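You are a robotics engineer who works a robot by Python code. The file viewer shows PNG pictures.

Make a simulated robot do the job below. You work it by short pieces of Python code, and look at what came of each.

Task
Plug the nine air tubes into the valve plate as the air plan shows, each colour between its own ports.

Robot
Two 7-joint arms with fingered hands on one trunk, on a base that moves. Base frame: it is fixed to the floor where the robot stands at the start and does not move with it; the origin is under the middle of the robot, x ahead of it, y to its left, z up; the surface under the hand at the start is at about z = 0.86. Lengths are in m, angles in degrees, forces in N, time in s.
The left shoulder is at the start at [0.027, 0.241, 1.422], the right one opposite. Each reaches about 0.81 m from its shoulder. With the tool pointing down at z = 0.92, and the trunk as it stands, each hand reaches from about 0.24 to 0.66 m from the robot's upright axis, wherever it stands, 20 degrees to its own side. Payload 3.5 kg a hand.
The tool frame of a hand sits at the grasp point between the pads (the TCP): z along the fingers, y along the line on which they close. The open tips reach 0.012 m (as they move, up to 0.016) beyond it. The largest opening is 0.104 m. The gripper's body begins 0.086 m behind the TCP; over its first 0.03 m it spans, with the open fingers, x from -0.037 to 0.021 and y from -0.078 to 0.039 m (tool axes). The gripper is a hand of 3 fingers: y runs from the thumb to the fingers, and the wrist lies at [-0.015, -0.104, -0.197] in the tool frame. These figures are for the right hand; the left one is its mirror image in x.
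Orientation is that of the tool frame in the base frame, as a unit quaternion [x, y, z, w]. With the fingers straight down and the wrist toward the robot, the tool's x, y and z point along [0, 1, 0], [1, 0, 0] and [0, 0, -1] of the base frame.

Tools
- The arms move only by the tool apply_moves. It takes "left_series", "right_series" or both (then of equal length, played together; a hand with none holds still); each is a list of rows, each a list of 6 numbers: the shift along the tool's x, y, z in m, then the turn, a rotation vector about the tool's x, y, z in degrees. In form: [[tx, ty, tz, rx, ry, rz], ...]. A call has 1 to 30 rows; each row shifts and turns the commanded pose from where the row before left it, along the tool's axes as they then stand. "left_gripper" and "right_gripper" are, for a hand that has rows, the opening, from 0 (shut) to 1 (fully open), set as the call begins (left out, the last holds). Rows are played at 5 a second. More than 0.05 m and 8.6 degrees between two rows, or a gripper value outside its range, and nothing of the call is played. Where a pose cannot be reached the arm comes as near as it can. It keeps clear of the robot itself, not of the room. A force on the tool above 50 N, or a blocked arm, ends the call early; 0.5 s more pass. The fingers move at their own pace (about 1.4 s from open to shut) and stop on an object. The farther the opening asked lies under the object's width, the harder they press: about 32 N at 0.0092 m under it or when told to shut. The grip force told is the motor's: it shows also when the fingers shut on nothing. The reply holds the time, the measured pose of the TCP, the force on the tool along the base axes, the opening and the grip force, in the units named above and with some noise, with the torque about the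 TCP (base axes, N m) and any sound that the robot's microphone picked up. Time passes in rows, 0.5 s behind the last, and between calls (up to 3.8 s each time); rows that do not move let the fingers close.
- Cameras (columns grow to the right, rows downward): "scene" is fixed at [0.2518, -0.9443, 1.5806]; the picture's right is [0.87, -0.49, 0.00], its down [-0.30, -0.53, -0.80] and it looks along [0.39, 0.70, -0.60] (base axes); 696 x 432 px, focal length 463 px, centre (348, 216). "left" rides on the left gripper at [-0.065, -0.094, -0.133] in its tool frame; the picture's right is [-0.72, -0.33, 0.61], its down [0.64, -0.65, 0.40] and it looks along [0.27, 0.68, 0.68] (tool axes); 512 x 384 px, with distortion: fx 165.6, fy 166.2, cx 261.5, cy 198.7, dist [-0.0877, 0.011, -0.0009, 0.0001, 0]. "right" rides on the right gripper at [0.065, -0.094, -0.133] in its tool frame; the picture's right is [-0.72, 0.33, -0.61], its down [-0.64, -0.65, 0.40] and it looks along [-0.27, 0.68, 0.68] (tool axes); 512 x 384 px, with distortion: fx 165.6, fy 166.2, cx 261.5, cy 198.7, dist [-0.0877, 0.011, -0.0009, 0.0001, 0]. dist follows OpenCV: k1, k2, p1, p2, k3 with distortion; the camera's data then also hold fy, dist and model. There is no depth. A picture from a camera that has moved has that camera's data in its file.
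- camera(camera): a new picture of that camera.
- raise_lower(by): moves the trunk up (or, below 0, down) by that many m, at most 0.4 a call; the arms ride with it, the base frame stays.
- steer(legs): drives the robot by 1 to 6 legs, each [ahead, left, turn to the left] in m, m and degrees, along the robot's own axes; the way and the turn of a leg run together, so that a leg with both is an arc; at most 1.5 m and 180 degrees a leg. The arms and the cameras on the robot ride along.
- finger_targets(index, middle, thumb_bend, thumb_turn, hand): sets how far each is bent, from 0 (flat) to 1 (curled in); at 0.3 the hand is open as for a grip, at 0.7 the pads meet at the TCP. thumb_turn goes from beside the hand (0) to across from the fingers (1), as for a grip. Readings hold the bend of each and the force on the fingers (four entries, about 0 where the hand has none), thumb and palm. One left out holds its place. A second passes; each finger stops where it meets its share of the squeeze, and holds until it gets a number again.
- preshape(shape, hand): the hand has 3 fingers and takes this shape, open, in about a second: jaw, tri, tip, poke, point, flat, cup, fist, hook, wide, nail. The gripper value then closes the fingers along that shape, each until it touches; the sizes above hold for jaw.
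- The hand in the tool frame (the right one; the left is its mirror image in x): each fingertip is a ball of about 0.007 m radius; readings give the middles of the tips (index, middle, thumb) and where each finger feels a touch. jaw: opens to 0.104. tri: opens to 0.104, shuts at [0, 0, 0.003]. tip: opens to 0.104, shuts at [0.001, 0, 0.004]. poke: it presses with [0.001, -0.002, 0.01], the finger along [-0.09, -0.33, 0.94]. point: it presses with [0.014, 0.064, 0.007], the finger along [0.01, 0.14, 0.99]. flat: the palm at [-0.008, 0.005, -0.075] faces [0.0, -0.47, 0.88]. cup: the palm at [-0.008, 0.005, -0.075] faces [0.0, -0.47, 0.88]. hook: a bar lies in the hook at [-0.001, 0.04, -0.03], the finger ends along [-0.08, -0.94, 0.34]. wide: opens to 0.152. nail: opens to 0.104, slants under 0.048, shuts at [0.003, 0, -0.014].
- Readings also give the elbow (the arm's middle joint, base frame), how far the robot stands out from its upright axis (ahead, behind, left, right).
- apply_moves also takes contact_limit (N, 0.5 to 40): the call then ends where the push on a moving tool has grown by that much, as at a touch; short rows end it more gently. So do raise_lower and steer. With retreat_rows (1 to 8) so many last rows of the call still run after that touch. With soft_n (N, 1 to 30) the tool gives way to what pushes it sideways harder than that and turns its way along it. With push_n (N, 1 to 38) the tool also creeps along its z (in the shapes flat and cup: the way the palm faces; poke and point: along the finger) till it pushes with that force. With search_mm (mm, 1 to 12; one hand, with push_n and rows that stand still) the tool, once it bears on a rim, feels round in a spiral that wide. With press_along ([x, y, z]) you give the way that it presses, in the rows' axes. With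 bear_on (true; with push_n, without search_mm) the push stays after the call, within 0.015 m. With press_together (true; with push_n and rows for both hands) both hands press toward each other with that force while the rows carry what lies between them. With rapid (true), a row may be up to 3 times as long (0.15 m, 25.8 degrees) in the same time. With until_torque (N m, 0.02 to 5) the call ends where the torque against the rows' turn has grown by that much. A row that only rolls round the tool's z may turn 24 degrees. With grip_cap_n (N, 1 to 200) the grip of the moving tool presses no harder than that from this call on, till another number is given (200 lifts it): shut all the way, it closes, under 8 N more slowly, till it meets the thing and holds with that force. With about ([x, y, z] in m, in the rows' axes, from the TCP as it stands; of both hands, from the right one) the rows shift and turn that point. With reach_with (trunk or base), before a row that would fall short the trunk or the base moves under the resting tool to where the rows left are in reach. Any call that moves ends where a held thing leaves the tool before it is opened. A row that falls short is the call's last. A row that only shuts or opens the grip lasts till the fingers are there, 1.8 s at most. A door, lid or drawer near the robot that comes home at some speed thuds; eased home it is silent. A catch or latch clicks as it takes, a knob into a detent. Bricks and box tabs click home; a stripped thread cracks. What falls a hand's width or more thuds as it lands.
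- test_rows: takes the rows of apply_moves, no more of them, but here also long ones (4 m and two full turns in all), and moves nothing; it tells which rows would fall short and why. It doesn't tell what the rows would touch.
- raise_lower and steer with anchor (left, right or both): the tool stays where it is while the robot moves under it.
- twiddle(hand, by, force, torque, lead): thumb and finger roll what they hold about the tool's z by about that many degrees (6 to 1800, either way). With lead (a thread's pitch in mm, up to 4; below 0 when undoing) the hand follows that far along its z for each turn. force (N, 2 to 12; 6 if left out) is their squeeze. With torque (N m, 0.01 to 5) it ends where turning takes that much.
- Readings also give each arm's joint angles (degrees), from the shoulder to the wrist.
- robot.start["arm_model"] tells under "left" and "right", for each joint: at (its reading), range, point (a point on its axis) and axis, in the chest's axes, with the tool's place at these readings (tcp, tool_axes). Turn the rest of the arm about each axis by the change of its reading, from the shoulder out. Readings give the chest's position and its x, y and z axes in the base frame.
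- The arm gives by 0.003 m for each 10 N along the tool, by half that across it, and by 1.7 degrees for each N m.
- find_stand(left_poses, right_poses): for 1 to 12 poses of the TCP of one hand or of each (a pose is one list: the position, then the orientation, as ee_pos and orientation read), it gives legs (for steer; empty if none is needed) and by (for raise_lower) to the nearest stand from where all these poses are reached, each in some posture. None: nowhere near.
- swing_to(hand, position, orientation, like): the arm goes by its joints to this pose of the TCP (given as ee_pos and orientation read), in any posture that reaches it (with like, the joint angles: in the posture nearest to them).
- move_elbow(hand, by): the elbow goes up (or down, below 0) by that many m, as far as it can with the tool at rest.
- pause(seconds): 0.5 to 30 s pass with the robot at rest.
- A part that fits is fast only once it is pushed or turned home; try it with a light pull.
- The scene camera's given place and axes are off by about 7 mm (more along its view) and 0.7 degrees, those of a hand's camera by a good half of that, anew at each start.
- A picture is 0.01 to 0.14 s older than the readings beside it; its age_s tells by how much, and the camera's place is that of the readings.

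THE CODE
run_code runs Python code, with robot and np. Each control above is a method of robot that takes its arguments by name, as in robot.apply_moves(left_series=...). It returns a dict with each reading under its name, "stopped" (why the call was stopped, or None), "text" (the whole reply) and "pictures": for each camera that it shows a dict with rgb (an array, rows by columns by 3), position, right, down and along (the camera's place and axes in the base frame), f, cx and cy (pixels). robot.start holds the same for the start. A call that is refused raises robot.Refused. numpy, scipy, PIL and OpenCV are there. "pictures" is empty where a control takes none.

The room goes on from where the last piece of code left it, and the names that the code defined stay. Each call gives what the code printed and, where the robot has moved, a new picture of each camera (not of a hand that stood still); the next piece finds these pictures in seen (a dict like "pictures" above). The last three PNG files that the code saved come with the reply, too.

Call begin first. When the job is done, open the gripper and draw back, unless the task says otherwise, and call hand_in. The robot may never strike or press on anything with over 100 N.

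Request:
begin()

```text
The code runs in /workdir/runs/start0.
time: 0.0
left_ee_pos: [0.3937, 0.2968, 1.1332]
left_orientation: [0.707, 0.708, -0.001, 0.0]
left_force: [0.7, -0.7, -0.3]
left_wrist_torque: [0.0, 0.0, -0.01]
left_gripper_width: 0.1036
left_finger_force: 0.0
left_shape: jaw
left_bend: [0.3, 0.3, 0.3, 0.97]
left_finger forces: [0.0, 0.0, 0.1, 0.1, 0.0, 0.0]
left_fingertips: [[-0.0059, 0.0581, 0.0024], [0.0108, 0.0589, 0.0041], [0.0, -0.0591, 0.002]]
left_joint angles: [6.0, 33.6, -0.8, 132.6, 27.5, -94.7, 22.6]
left_elbow: [0.076, 0.408, 1.1718]
right_ee_pos: [0.4029, -0.0762, 1.1707]
right_orientation: [0.707, 0.707, 0.0, 0.0]
right_force: [0.3, 0.4, -0.1]
right_wrist_torque: [-0.01, 0.01, -0.04]
right_gripper_width: 0.1032
right_finger_force: 0.1
right_shape: jaw
right_bend: [0.3, 0.3, 0.3, 0.97]
right_finger forces: [0.0, 0.0, 0.0, 0.1, 0.0, 0.0]
right_fingertips: [[0.0061, 0.0579, 0.0031], [-0.0114, 0.0591, 0.0044], [0.0004, -0.0589, 0.0018]]
right_joint angles: [25.4, 0.4, -33.8, 126.1, -7.4, -115.1, 30.0]
right_elbow: [0.1726, -0.2259, 1.1576]
trunk travel left (down, up): [-0.517, 0.238]
robot x, y, heading: [-0.001, -0.001, 0.1]
stands out: [0.479, 0.24, 0.479, 0.304]
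chest position: [0.0066, 0.0009, 1.4225]
chest axes: [[0.9998, 0.0, -0.0186], [0.0, 1.0, 0.0], [0.0186, 0.0, 0.9998]]
at 0 s; pictures: scene, right, left
```

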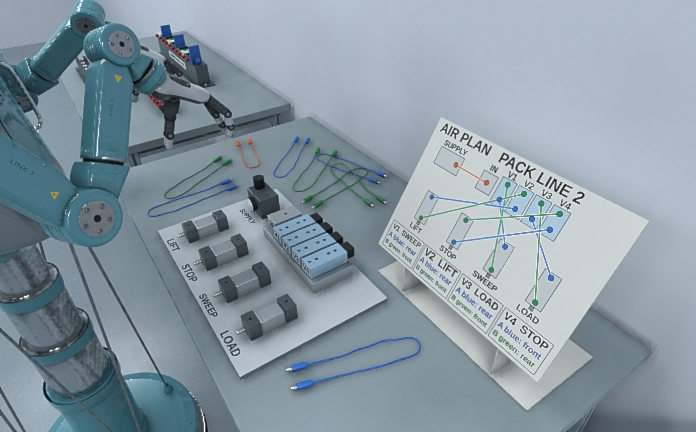

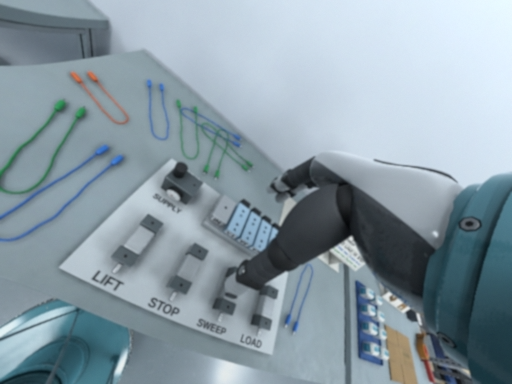

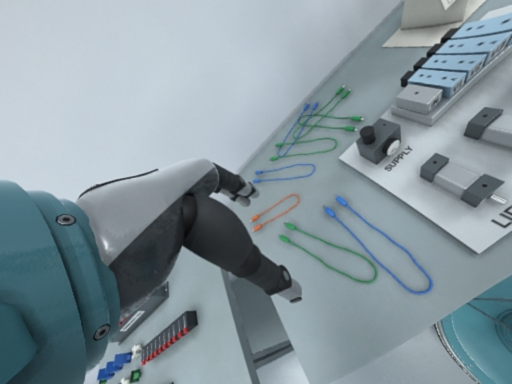

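```python
import cv2, json
from PIL import Image
st=robot.start
print(st.keys())
for k,v in st['pictures'].items():
    print(k,{a:b for a,b in v.items() if a!='rgb'})
print(st['arm_model'])
def crop(img,x0,y0,x1,y1,s,name):
    im=Image.fromarray(img[y0:y1,x0:x1]).resize((int((x1-x0)*s),int((y1-y0)*s)),Image.LANCZOS)
    im.save(name)
sc=st['pictures']['scene']['rgb']
crop(sc,370,105,660,390,4,'a.png')
crop(sc,140,130,430,400,4,'b.png')
import time
```

```text
dict_keys(['stopped', 'text', 'time', 'left_ee_pos', 'left_orientation', 'left_force', 'left_wrist_torque', 'left_gripper_width', 'left_finger_force', 'left_shape', 'left_bend', 'left_finger forces', 'left_fingertips', 'left_joint angles', 'left_elbow', 'right_ee_pos', 'right_orientation', 'right_force', 'right_wrist_torque', 'right_gripper_width', 'right_finger_force', 'right_shape', 'right_bend', 'right_finger forces', 'right_fingertips', 'right_joint angles', 'right_elbow', 'trunk travel left (down, up)', 'robot x, y, heading', 'stands out', 'chest position', 'chest axes', 'pictures', 'arm_model'])
scene {'position': array([ 0.2518, -0.9443,  1.5806]), 'right': array([ 0.8716, -0.4902,  0.    ]), 'down': array([-0.2958, -0.5259, -0.7974]), 'along': array([ 0.3909,  0.6951, -0.6034]), 'f': 463.1, 'cx': 348.0, 'cy': 216.0, 'age_s': 0.059}
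right {'position': array([ 0.3095, -0.0103,  1.3027]), 'right': array([ 0.3254, -0.7194,  0.6137]), 'down': array([-0.6529, -0.6404, -0.4044]), 'along': array([ 0.684 , -0.2691, -0.678 ]), 'f': 165.6, 'cx': 261.5, 'cy': 198.7, 'fy': 166.2, 'dist': array([-0.0877,  0.011 , -0.0009,  0.0001,  0.    ]), 'model': 'radial', 'age_s': 0.022}
left {'position': array([0.2976, 0.232 , 1.2654]), 'right': array([-0.3253, -0.7201, -0.6129]), 'down': array([-0.6537,  0.6396, -0.4045]), 'along': array([ 0.6832,  0.2691, -0.6788]), 'f': 165.6, 'cx': 261.5, 'cy': 198.7, 'fy': 166.2, 'dist': array([-0.0877,  0.011 , -0.0009,  0.0001,  0.    ]), 'model': 'radial', 'age_s': 0.039}
{'left': {'at': [5.97, 33.56, -0.83, 132.57, 27.52, -94.66, 22.59], 'range': [[-66.0, 170.0], [-23.0, 147.0], [-147.0, 147.0], [2.0, 144.0], [-164.0, 164.0], [-115.0, 115.0], [-172.0, 172.0]], 'point': [[0.02, 0.1735, 0.0], [0.02, 0.2405, 0.0], [0.0278, 0.2905, -0.075], [0.0747, 0.4069, -0.2472], [0.156, 0.3843, -0.2066], [0.2837, 0.3118, -0.0871], [0.3176, 0.3118, -0.1304]], 'axis': [[0.0, -1.0, 0.0], [0.9946, 0.0, 0.104], [-0.0867, -0.5528, 0.8288], [0.043, -0.8332, -0.5513], [-0.6743, 0.3829, -0.6314], [-0.3025, -0.9232, -0.2369], [-0.6166, 0.0, 0.7873]], 'slides': [False, False, False, False, False, False, False], 'tcp': [0.3918, 0.2967, -0.2824], 'tool_axes': [[0.0, 1.0, 0.0], [0.9998, 0.0, 0.0187], [0.0187, 0.0, -0.9998]]}, 'right': {'at': [25.38, 0.36, -33.79, 126.1, -7.43, -115.12, 30.02], 'range': [[-66.0, 170.0], [-23.0, 147.0], [-147.0, 147.0], [2.0, 144.0], [-164.0, 164.0], [-115.0, 115.0], [-172.0, 172.0]], 'point': [[0.02, -0.1735, 0.0], [0.02, -0.2405, 0.0], [0.0588, -0.2411, -0.0817], [0.1709, -0.2265, -0.2623], [0.2252, -0.1768, -0.2045], [0.2925, -0.0911, -0.0497], [0.3264, -0.0911, -0.093]], 'axis':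 [[0.0, -1.0, 0.0], [-0.9035, 0.0, -0.4286], [0.4286, -0.0063, -0.9035], [0.5002, -0.8311, 0.2431], [0.3554, 0.453, 0.8176], [0.3939, -0.8658, 0.3086], [0.6166, -0.0001, -0.7873]], 'slides': [False, False, False, False, False, False, False], 'tcp': [0.4006, -0.076, -0.245], 'tool_axes': [[0.0, 1.0, -0.0001], [0.9998, 0.0, 0.0186], [0.0186, -0.0001, -0.9998]]}}
at 0 s; pictures: a.png, b.png
```

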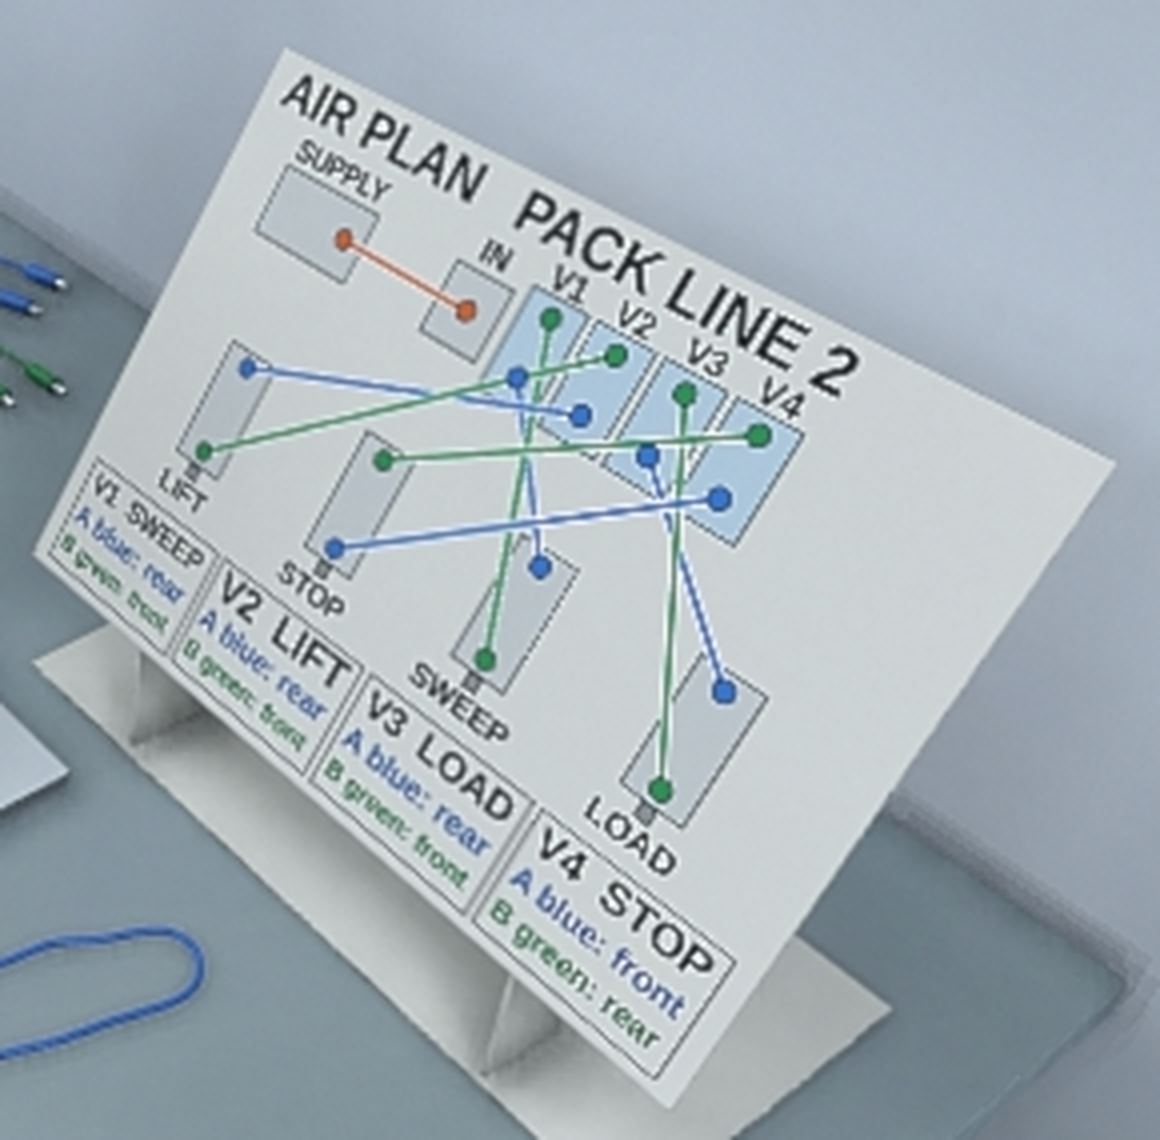

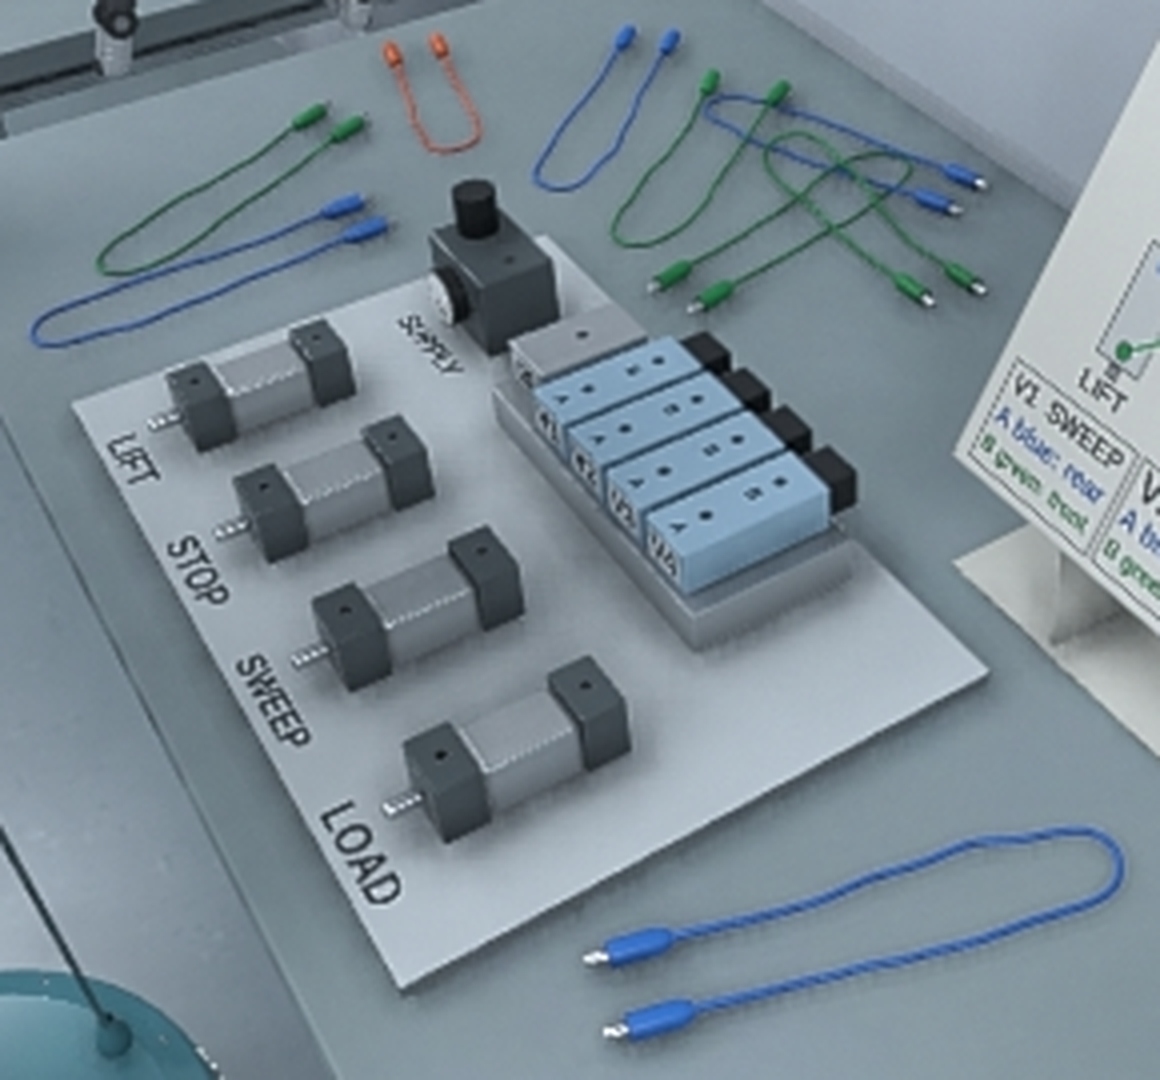

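```python
import os, pickle
from scipy.spatial.transform import Rotation as Rot
from scipy.optimize import least_squares
np.set_printoptions(precision=4,suppress=True,linewidth=160)
def camRK(p):
    R=np.stack([p['right'],p['down'],p['along']],1).astype(float)
    U,_,Vt=np.linalg.svd(R); R=U@Vt
    K=np.array([[p['f'],0,p['cx']],[0,p.get('fy',p['f']),p['cy']],[0,0,1.]])
    d=np.array(p.get('dist',np.zeros(5)),float)
    return R,np.array(p['position'],float),K,d
def proj(p,X):
    R,t,K,d=camRK(p)
    X=np.atleast_2d(X); c=(X-t)@R
    x=c[:,0]/c[:,2]; y=c[:,1]/c[:,2]; r2=x*x+y*y
    f=1+d[0]*r2+d[1]*r2*r2+d[4]*r2**3
    xd=x*f+2*d[2]*x*y+d[3]*(r2+2*x*x); yd=y*f+d[2]*(r2+2*y*y)+2*d[3]*x*y
    return np.stack([K[0,0]*xd+K[0,2],K[1,1]*yd+K[1,2]],1)
def ray(p,uv):
    R,t,K,d=camRK(p)
    uv=np.atleast_2d(np.array(uv,float))
    xd=(uv[:,0]-K[0,2])/K[0,0]; yd=(uv[:,1]-K[1,2])/K[1,1]
    x=xd.copy();y=yd.copy()
    for i in range(60):
        r2=x*x+y*y; f=1+d[0]*r2+d[1]*r2*r2+d[4]*r2**3
        x=(xd-(2*d[2]*x*y+d[3]*(r2+2*x*x)))/f; y=(yd-(d[2]*(r2+2*y*y)+2*d[3]*x*y))/f
    v=np.stack([x,y,np.ones_like(x)],1)@R.T
    return t,v/np.linalg.norm(v,axis=1,keepdims=True)
def onz(p,uv,z):
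    t,v=ray(p,uv); return t+v*((z-t[2])/v[:,2])[:,None]
def tri(obs):
    A=np.zeros((3,3));b=np.zeros(3)
    for p,uv in obs:
        t,v=ray(p,uv); v=v[0]; M=np.eye(3)-np.outer(v,v); A+=M;b+=M@t
    X=np.linalg.solve(A,b)
    return X,[float(np.linalg.norm(proj(p,X)[0]-uv)) for p,uv in obs]
P=st['pictures']
def b2s(u,v): return (140+(u+.5)/4-.5,130+(v+.5)/4-.5)
print('plate corners', onz(P['scene'],[b2s(73,402),b2s(403,987),b2s(989,672),b2s(545,238)],0.864))
print(tri([(P['scene'],b2s(73,402)),(P['right'],(60,266)),(P['left'],(477,252))]))
print(tri([(P['scene'],b2s(545,238)),(P['right'],(172,159)),(P['left'],(339,157))]))
print(tri([(P['scene'],b2s(403,987)),(P['right'],(272,353))]))
def ortho(p,x0,x1,y0,y1,z,res=0.0005):
    xs=np.arange(x1,x0,-res); ys=np.arange(y1,y0,-res)
    Xg,Yg=np.meshgrid(xs,ys,indexing='ij')
    pts=np.stack([Xg.ravel(),Yg.ravel(),np.full(Xg.size,z)],1)
    uv=proj(p,pts).reshape(len(xs),len(ys),2).astype(np.float32)
    R,t,K,d=camRK(p); c=(pts-t)@R
    bad=((c[:,2]<0.01)|((c[:,0]**2+c[:,1]**2)>6*c[:,2]**2)).reshape(Xg.shape)
    uv[bad]=-10
    return cv2.remap(p['rgb'],uv[...,0],uv[...,1],cv2.INTER_CUBIC)
def grid(im,x0,x1,y0,y1,res,step=0.05):
    im=im.copy()
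    for x in np.arange(np.ceil(x0/step)*step,x1,step):
        r=int(round((x1-x)/res)); cv2.line(im,(0,r),(12,r),(255,255,0),1); cv2.putText(im,'%.3f'%x,(14,r+4),0,0.4,(255,255,0),1)
        for y in np.arange(np.ceil(y0/step)*step,y1,step):
            c=int(round((y1-y)/res)); cv2.drawMarker(im,(c,r),(255,255,0),0,5,1)
    for y in np.arange(np.ceil(y0/step)*step,y1,step):
        c=int(round((y1-y)/res)); cv2.line(im,(c,0),(c,12),(255,255,0),1); cv2.putText(im,'%.3f'%y,(c-18,24),0,0.4,(255,255,0),1)
    return im
def save(im,n): Image.fromarray(im).save(n)
a=(0.2,0.9,-0.55,0.55)
for k,n in zip(['scene','left','right'],'abc'):
    save(grid(ortho(P[k],*a,0.862,0.001),*a,0.001),n+'.png')
```

```text
plate corners [[ 0.2792  0.0606  0.864 ]
 [ 0.3218 -0.4336  0.864 ]
 [ 0.6486 -0.4037  0.864 ]
 [ 0.6021  0.0872  0.864 ]]
(array([0.2831, 0.0982, 0.8436]), [2.3319996376194463, 5.487126731168193, 4.683099102579848])
(array([0.622 , 0.1219, 0.8528]), [5.067687827618162, 4.022935221034807, 1.9256174906116743])
(array([ 0.3262, -0.4257,  0.853 ]), [1.9974893505473252, 1.4101679714777517])
at 0 s; pictures: a.png, b.png, c.png
```

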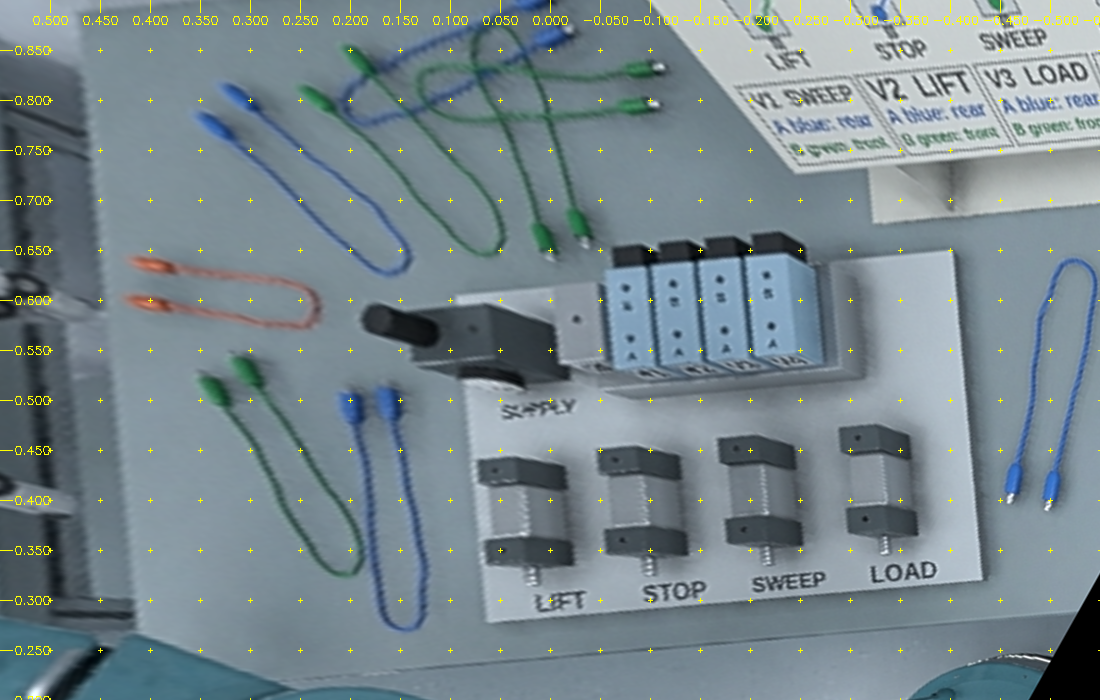

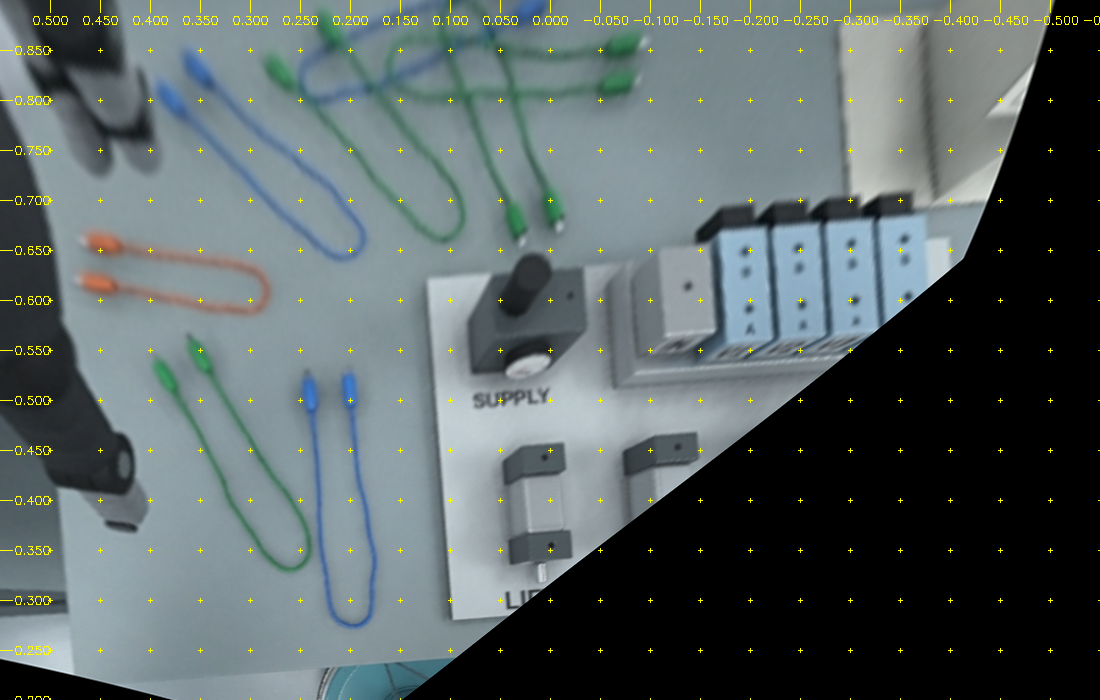

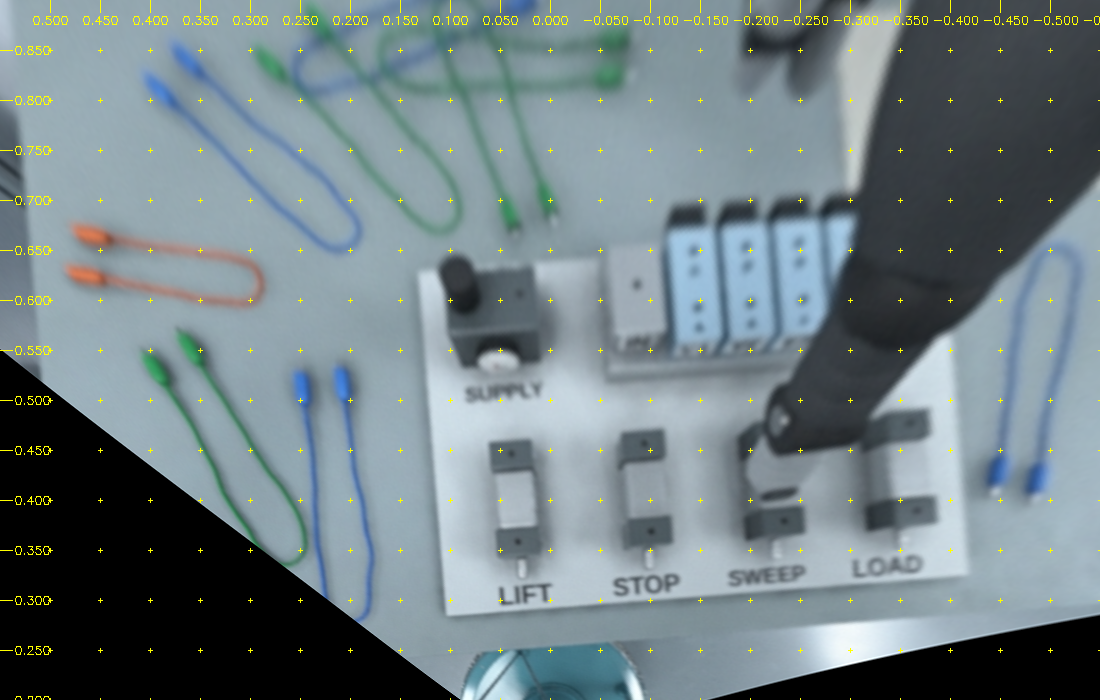

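```python
S={'r':st}
LOG=[]
def upd(r):
    S['r']=r; LOG.append({k:v for k,v in r.items() if k!='pictures'}); return r
def pose(h,r=None):
    r=r or S['r']
    return np.array(r[h+'_ee_pos'],float),Rot.from_quat(r[h+'_orientation']).as_matrix()
RD=np.array([[0,1,0],[1,0,0],[0,0,-1.]])
def rz(a): return Rot.from_euler('z',a,degrees=True).as_matrix()
def ry(a): return Rot.from_euler('y',a,degrees=True).as_matrix()
def rx(a): return Rot.from_euler('x',a,degrees=True).as_matrix()
def mkrows(p0,R0,p1,R1,ds=0.03,da=6,nmin=1):
    rv=Rot.from_matrix(R0.T@R1).as_rotvec()
    n=int(max(nmin,np.ceil(np.linalg.norm(p1-p0)/ds),np.ceil(np.degrees(np.linalg.norm(rv))/da)))
    rows=[];R=R0.copy()
    for i in range(n):
        rows.append(list(map(float,np.r_[R.T@((p1-p0)/n),np.degrees(rv/n)])))
        R=R@Rot.from_rotvec(rv/n).as_matrix()
    return rows
def brief(h,r=None):
    r=r or S['r']
    p,R=pose(h,r)
    return f"{h} p={p} F={r[h+'_force']} w={r[h+'_gripper_width']} g={r[h+'_finger_force']} q={r[h+'_joint angles']} stop={r['stopped']}"
def goto(h,p1,R1=None,ds=0.03,da=6,grip=None,quiet=False,**kw):
    p0,R0=pose(h); p1=np.array(p1,float)
    if R1 is None: R1=R0
    rows=mkrows(p0,R0,p1,R1,ds,da)
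    for i in range(0,len(rows),30):
        a={h+'_series':rows[i:i+30]}
        if grip is not None and i==0: a[h+'_gripper']=grip
        r=upd(robot.apply_moves(**a,**kw))
        if r['stopped']: break
    p,R=pose(h)
    e=np.linalg.norm(p-p1); ea=np.degrees(Rot.from_matrix(R.T@R1).magnitude())
    if not quiet or r['stopped'] or e>0.004 or ea>2: print('goto',brief(h),'err %.1fmm %.1fdeg'%(e*1e3,ea))
    return r
def test(h,p1,R1):
    p0,R0=pose(h)
    rows=mkrows(p0,R0,np.array(p1,float),R1,0.1,20)
    return robot.test_rows(**{h+'_series':rows})['text']
def snap(c):
    r=robot.camera(camera=c)
    p=dict(r['pictures'][c]); p['cam']=c
    return p,r
p,r=snap('right')
print(r.keys()); print(r['text'])
print(test('right',[0.40,-0.25,1.08],RD))
```

```text
dict_keys(['stopped', 'text', 'taken', 'pictures'])
taken
every row is in reach
right fingertips at the last pose, as now bent (base frame): [[0.458, -0.244, 1.076], [0.459, -0.261, 1.075], [0.341, -0.25, 1.077]]
at 0 s; pictures: scene
```

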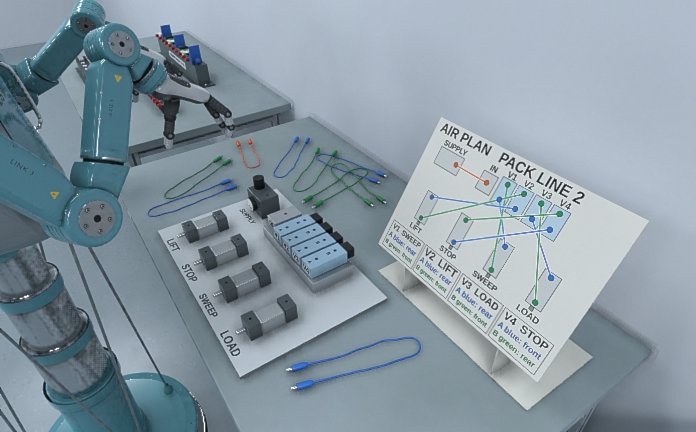

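```python
def look(c,n=3):
    ps=[snap(c)[0] for i in range(n)]
    p=dict(ps[-1]); p['rgb']=np.clip(np.mean([q['rgb'].astype(float) for q in ps],0)+.5,0,255).astype(np.uint8)
    for k in ['position','right','down','along']: p[k]=np.mean([q[k] for q in ps],0)
    p['spread']=np.std([q['position'] for q in ps],0)
    p['state']={k:v for k,v in S['r'].items() if k not in('pictures','text','arm_model')}
    return p
V=[]
r=goto('right',[0.42,-0.28,1.07],RD)
print(r['text'])
upd(robot.pause(seconds=0.5))
V.append(look('right')); print(V[-1]['spread'],V[-1]['position'])
goto('right',[0.52,-0.28,1.05],RD)
V.append(look('right')); print(V[-1]['spread'])
def up(p,n,s=2.5):
    im=p['rgb']; crop(im,0,0,im.shape[1],im.shape[0],s,n)
up(V[0],'a.png');up(V[1],'b.png')
```

```text
goto right p=[ 0.4184 -0.2793  1.0684] F=[0.4, 0.5, -0.9] w=0.1032 g=0.1 q=[5.0, 31.5, -9.2, 122.0, 20.5, -82.1, 23.3] stop=None err 2.4mm 0.1deg
time: 2.1
left_ee_pos: [0.3937, 0.2966, 1.1333]
left_orientation: [0.707, 0.708, -0.001, 0.0]
left_force: [0.3, 0.0, -0.8]
left_wrist_torque: [0.01, 0.02, 0.01]
left_gripper_width: 0.1036
left_finger_force: 0.0
left_shape: jaw
left_bend: [0.3, 0.3, 0.3, 0.97]
left_finger forces: [0.0, 0.0, 0.0, 0.0, 0.0, 0.0]
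left_fingertips: [[-0.0059, 0.0581, 0.0024], [0.0108, 0.0589, 0.0041], [0.0, -0.0591, 0.002]]
left_joint angles: [5.9, 33.5, -0.8, 132.5, 27.5, -94.6, 22.6]
left_elbow: [0.076, 0.408, 1.1718]
right_ee_pos: [0.4184, -0.2793, 1.0684]
right_orientation: [0.707, 0.708, 0.0, 0.0]
right_force: [0.4, 0.5, -0.9]
right_wrist_torque: [-0.02, -0.03, 0.03]
right_gripper_width: 0.1032
right_finger_force: 0.1
right_shape: jaw
right_bend: [0.3, 0.3, 0.3, 0.97]
right_finger forces: [0.1, 0.0, 0.1, 0.0, 0.0, 0.1]
right_fingertips: [[0.0061, 0.0579, 0.0031], [-0.0114, 0.0591, 0.0044], [0.0004, -0.0589, 0.0018]]
right_joint angles: [5.0, 31.5, -9.2, 122.0, 20.5, -82.1, 23.3]
right_elbow: [0.074, -0.3965, 1.1659]
right joints allow a turn about the tool's z of: [80.0, -220.0]
trunk travel left (down, up): [-0.517, 0.238]
robot x, y, heading: [-0.001, -0.001, 0.1]
stands out: [0.495, 0.24, 0.479, 0.465]
chest position: [0.0065, 0.0008, 1.4228]
chest axes: [[0.9998, 0.0, -0.0185], [0.0, 1.0, 0.0001], [0.0185, -0.0001, 0.9998]]
[0. 0. 0.] [ 0.3256 -0.2137  1.2011]
goto right p=[ 0.5207 -0.2798  1.0499] F=[-0.4, -0.3, -0.9] w=0.1032 g=0.1 q=[22.8, 25.4, -15.4, 96.1, 20.0, -74.6, 17.1] stop=None err 0.7mm 0.3deg
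[0. 0. 0.]
at 4 s; pictures: scene, right, a.png, b.png
```

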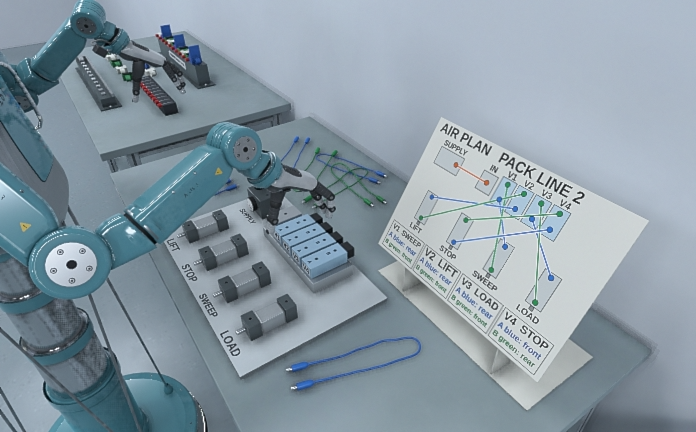

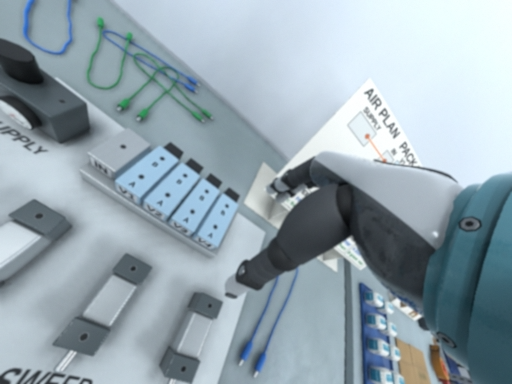

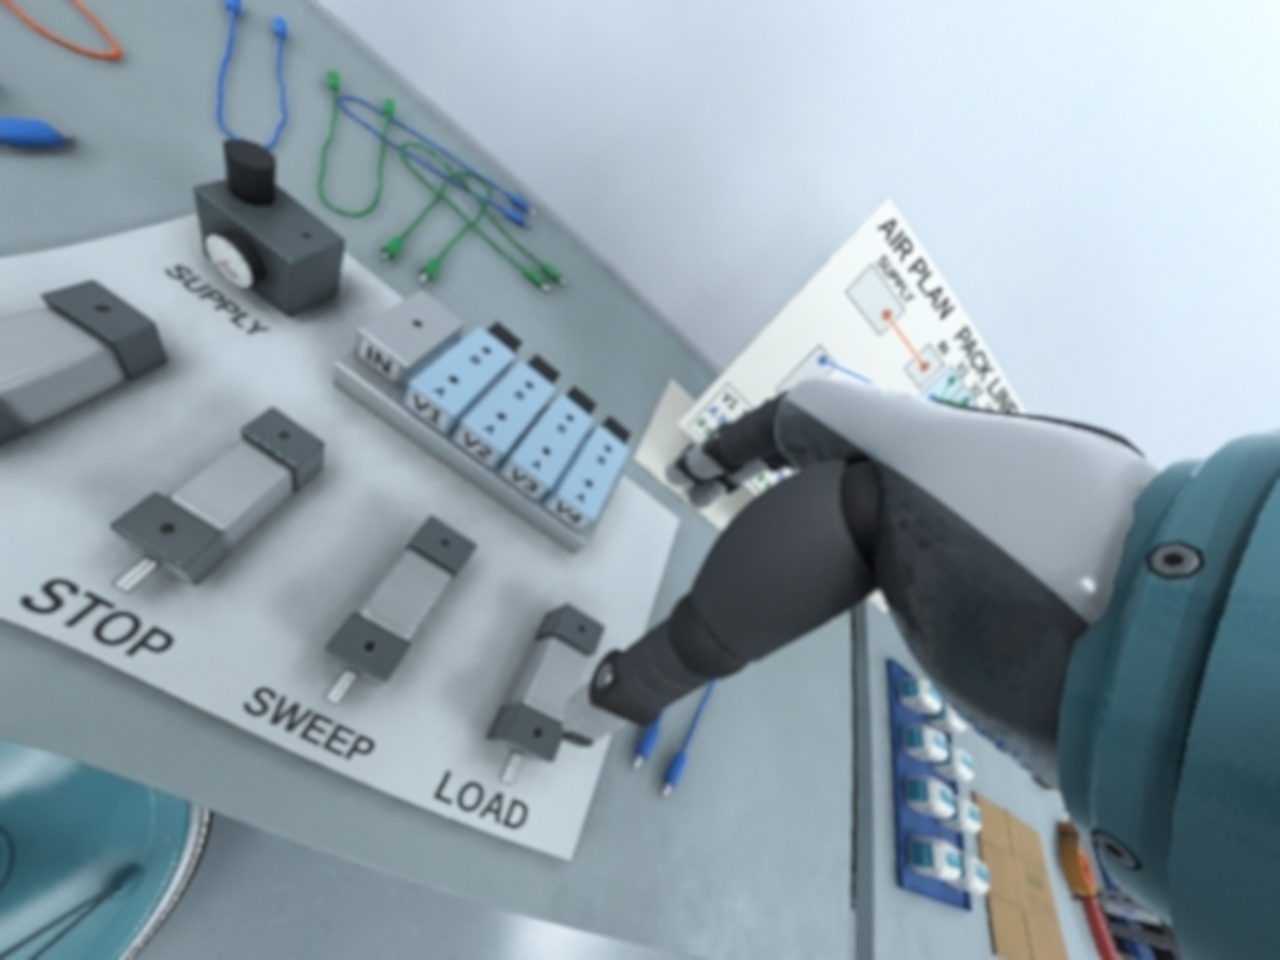

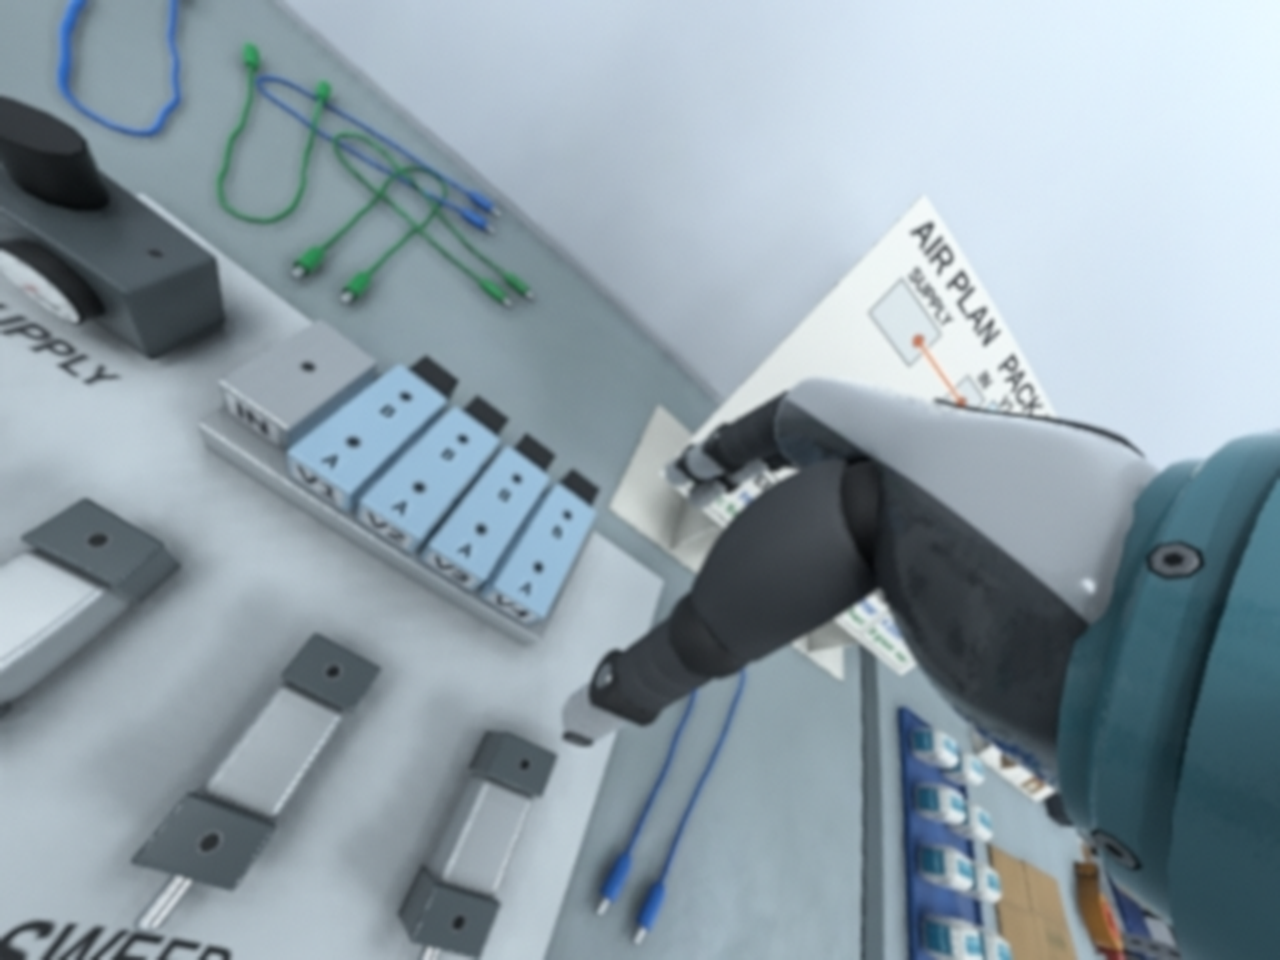

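```python
a,_=snap('right');b,_=snap('right'); print('noise',np.std(a['rgb'].astype(float)-b['rgb']))
poses=[([0.52,-0.18,1.04],RD),([0.52,-0.12,1.05],rz(40)@RD),([0.44,-0.15,1.04],rz(60)@RD),([0.42,-0.22,1.02],rz(20)@RD),([0.45,-0.33,1.03],rz(-35)@RD),([0.50,-0.36,1.03],rz(40)@RD),([0.45,-0.25,1.04],ry(20)@RD),([0.48,-0.15,1.05],rx(-25)@RD),([0.48,-0.22,1.05],ry(-25)@RD),([0.48,-0.05,1.05],rz(-10)@RD)]
for p_,R_ in poses:
    t=test('right',p_,R_)
    if not t.startswith('every'): print('skip',p_,t); continue
    goto('right',p_,R_); upd(robot.pause(seconds=0.6)); V.append(look('right'))
def mosaic(ims,cols,n,s=1):
    h,w=ims[0].shape[:2]; rows=(len(ims)+cols-1)//cols
    M=np.zeros((rows*h,cols*w,3),np.uint8)
    for i,im in enumerate(ims): M[i//cols*h:i//cols*h+im.shape[0],i%cols*w:i%cols*w+im.shape[1]]=im
    if s!=1: M=cv2.resize(M,None,fx=s,fy=s,interpolation=cv2.INTER_CUBIC)
    save(M,n)
mosaic([v['rgb'] for v in V],4,'a.png',0.8)
```

```text
noise 1.4923222762427002
goto right p=[ 0.5212 -0.1793  1.0428] F=[0.6, 0.6, -0.2] w=0.1032 g=0.1 q=[25.1, 14.2, -24.0, 95.2, 7.4, -77.5, 25.2] stop=None err 3.1mm 0.1deg
goto right p=[ 0.5212 -0.1219  1.0488] F=[-0.3, -0.1, 0.6] w=0.1032 g=0.0 q=[33.3, 18.0, -30.6, 87.4, 37.6, -70.2, -11.0] stop=None err 2.5mm 0.5deg
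goto right p=[ 0.4387 -0.1492  1.0389] F=[0.4, -0.1, 0.0] w=0.1037 g=0.0 q=[24.5, 29.6, -29.4, 100.1, 55.4, -72.1, -29.0] stop=None err 1.9mm 0.4deg
goto right p=[ 0.4195 -0.2227  1.0213] F=[-0.4, -0.1, 0.0] w=0.1037 g=0.0 q=[6.3, 30.9, -18.1, 114.3, 26.9, -70.0, 8.6] stop=None err 3.0mm 0.3deg
goto right p=[ 0.451  -0.3284  1.0312] F=[0.5, 0.5, 0.2] w=0.1037 g=0.1 q=[9.3, 18.4, -7.2, 108.7, -5.9, -87.5, 43.2] stop=None err 2.2mm 0.2deg
goto right p=[ 0.499  -0.3616  1.0292] F=[0.6, -0.6, -0.3] w=0.1037 g=0.1 q=[25.3, 39.8, -13.0, 76.9, 66.0, -67.3, -42.5] stop=None err 2.0mm 0.5deg
goto right p=[ 0.4512 -0.2489  1.0395] F=[0.2, -0.1, 0.2] w=0.1037 g=0.0 q=[27.1, 27.2, -23.7, 97.5, 28.4, -94.4, 24.7] stop=None err 1.7mm 0.2deg
goto right p=[ 0.479  -0.1496  1.049 ] F=[-1.1, 0.6, -0.2] w=0.1037 g=0.1 q=[33.1, 13.3, -50.3, 96.8, -9.9, -97.6, 35.7] stop=None err 1.5mm 0.5deg
goto right p=[ 0.48   -0.2208  1.0515] F=[-1.0, 0.0, -0.3] w=0.1037 g=0.1 q=[9.9, 38.9, -36.7, 114.4, -12.8, -53.1, 58.3] stop=None err 1.7mm 0.3deg
goto right p=[ 0.4806 -0.0521  1.0501] F=[-0.1, -0.2, 0.2] w=0.1037 g=0.0 q=[30.6, 4.7, -45.2, 94.7, -5.9, -90.7, 53.3] stop=None err 2.2mm 0.2deg
at 29 s; pictures: scene, right, a.png
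```

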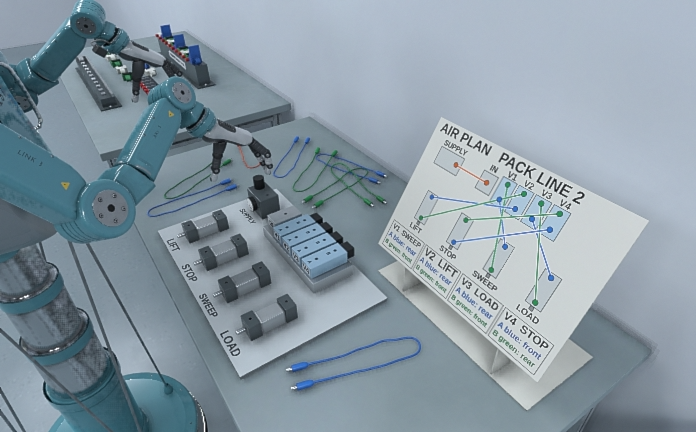

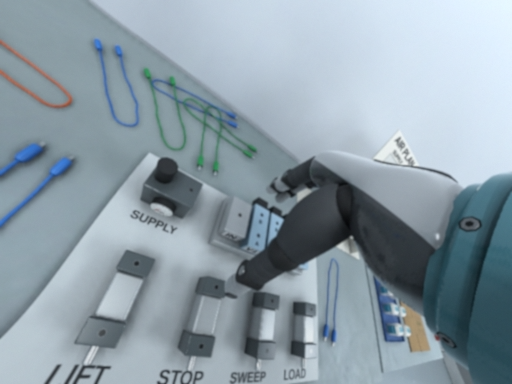

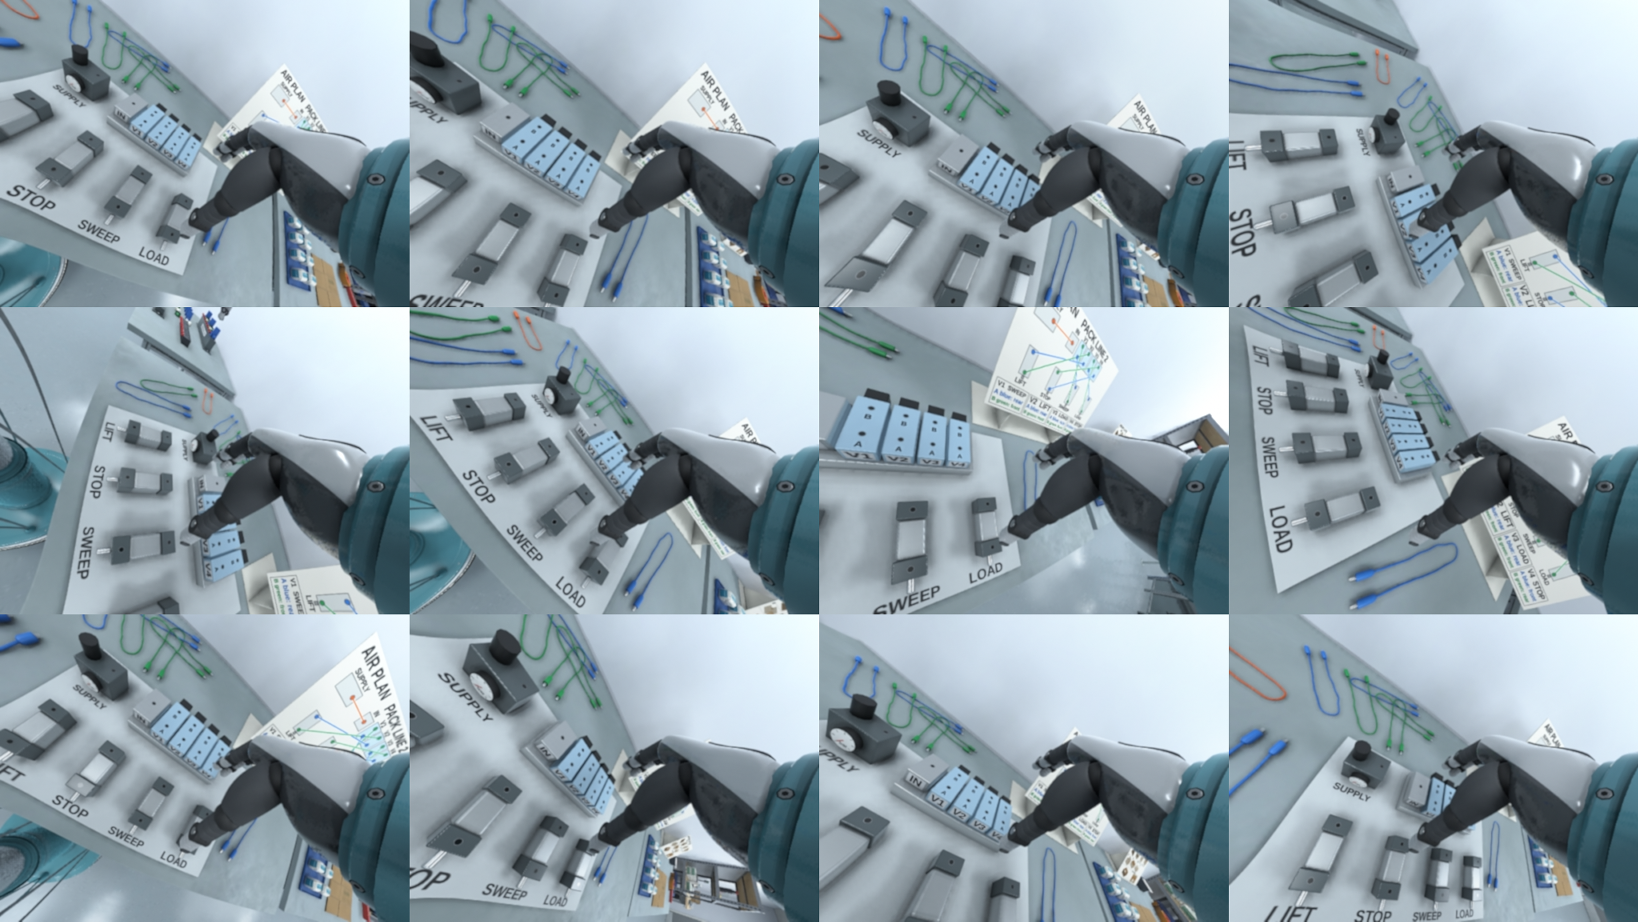

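```python
def dn(uv,s=2.5): return (np.array(uv,float)+.5)/s-.5
c0=dict(SUP=(306,235),IN=(417,323),V1B=(487,350),V1A=(454,380),V2B=(524,381),V2A=(500,413),V3B=(566,413),V3A=(546,451),V4B=(607,447),V4A=(592,483),LIr=(101,308),STr=(284,435),STf=(167,528),SWr=(445,542),SWf=(369,646),LOr=(581,628),LOf=(538,732))
c1=dict(SUP=(155,253),IN=(307,366),V1B=(405,396),V1A=(353,441),V2B=(462,438),V2A=(419,487),V3B=(516,478),V3A=(481,528),V4B=(567,515),V4A=(538,567),STr=(97,540),SWr=(332,671),SWf=(209,842),LOr=(524,764),LOf=(458,922))
H={}
for k in c1:
    H[k],e=tri([(V[0],dn(c0[k])),(V[1],dn(c1[k]))]); print(k,H[k],np.round(e,2))
zc=np.mean([H[k][2] for k in ['STr','SWr','SWf','LOr','LOf']])
H['LIr']=onz(V[0],dn(c0['LIr']),zc)[0]; H['STf']=onz(V[0],dn(c0['STf']),zc)[0]; H['LIf']=H['LIr']+H['STf']-H['STr']
def mark(p,pts,s=2.5,col=(255,0,0)):
    im=cv2.resize(p['rgb'],None,fx=s,fy=s,interpolation=cv2.INTER_CUBIC)
    for uv in proj(p,np.array(pts)):
        if np.all(np.abs(uv)<2000): cv2.circle(im,tuple(int(round(x)) for x in (uv+.5)*s-.5),int(3*s),col,1)
    return im
mosaic([mark(V[i],list(H.values()),1.5) for i in [3,5,6,7]],2,'a.png')
```

```text
SUP [0.5613 0.0264 0.9273] [0.16 0.23]
IN [ 0.5685 -0.0743  0.928 ] [0.17 0.22]
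V1B [ 0.5965 -0.1232  0.9298] [0.18 0.23]
V1A [ 0.5497 -0.1267  0.9276] [0.07 0.09]
V2B [ 0.6045 -0.1639  0.9235] [1.36 1.74]
V2A [ 0.5509 -0.1712  0.9323] [0.98 1.29]
V3B [ 0.5998 -0.21    0.9341] [1.34 1.71]
V3A [ 0.558  -0.2165  0.9258] [0.29 0.38]
V4B [ 0.6039 -0.2563  0.933 ] [0.6  0.76]
V4A [ 0.5555 -0.2612  0.9361] [0.23 0.3 ]
STr [ 0.4398 -0.0862  0.9097] [0.35 0.52]
SWr [ 0.4494 -0.2048  0.9099] [0.35 0.48]
SWf [ 0.3709 -0.2113  0.9087] [0.54 0.77]
LOr [ 0.4588 -0.3237  0.9089] [0.38 0.49]
LOf [ 0.3806 -0.3301  0.909 ] [0.33 0.43]
at 29 s; pictures: a.png
```

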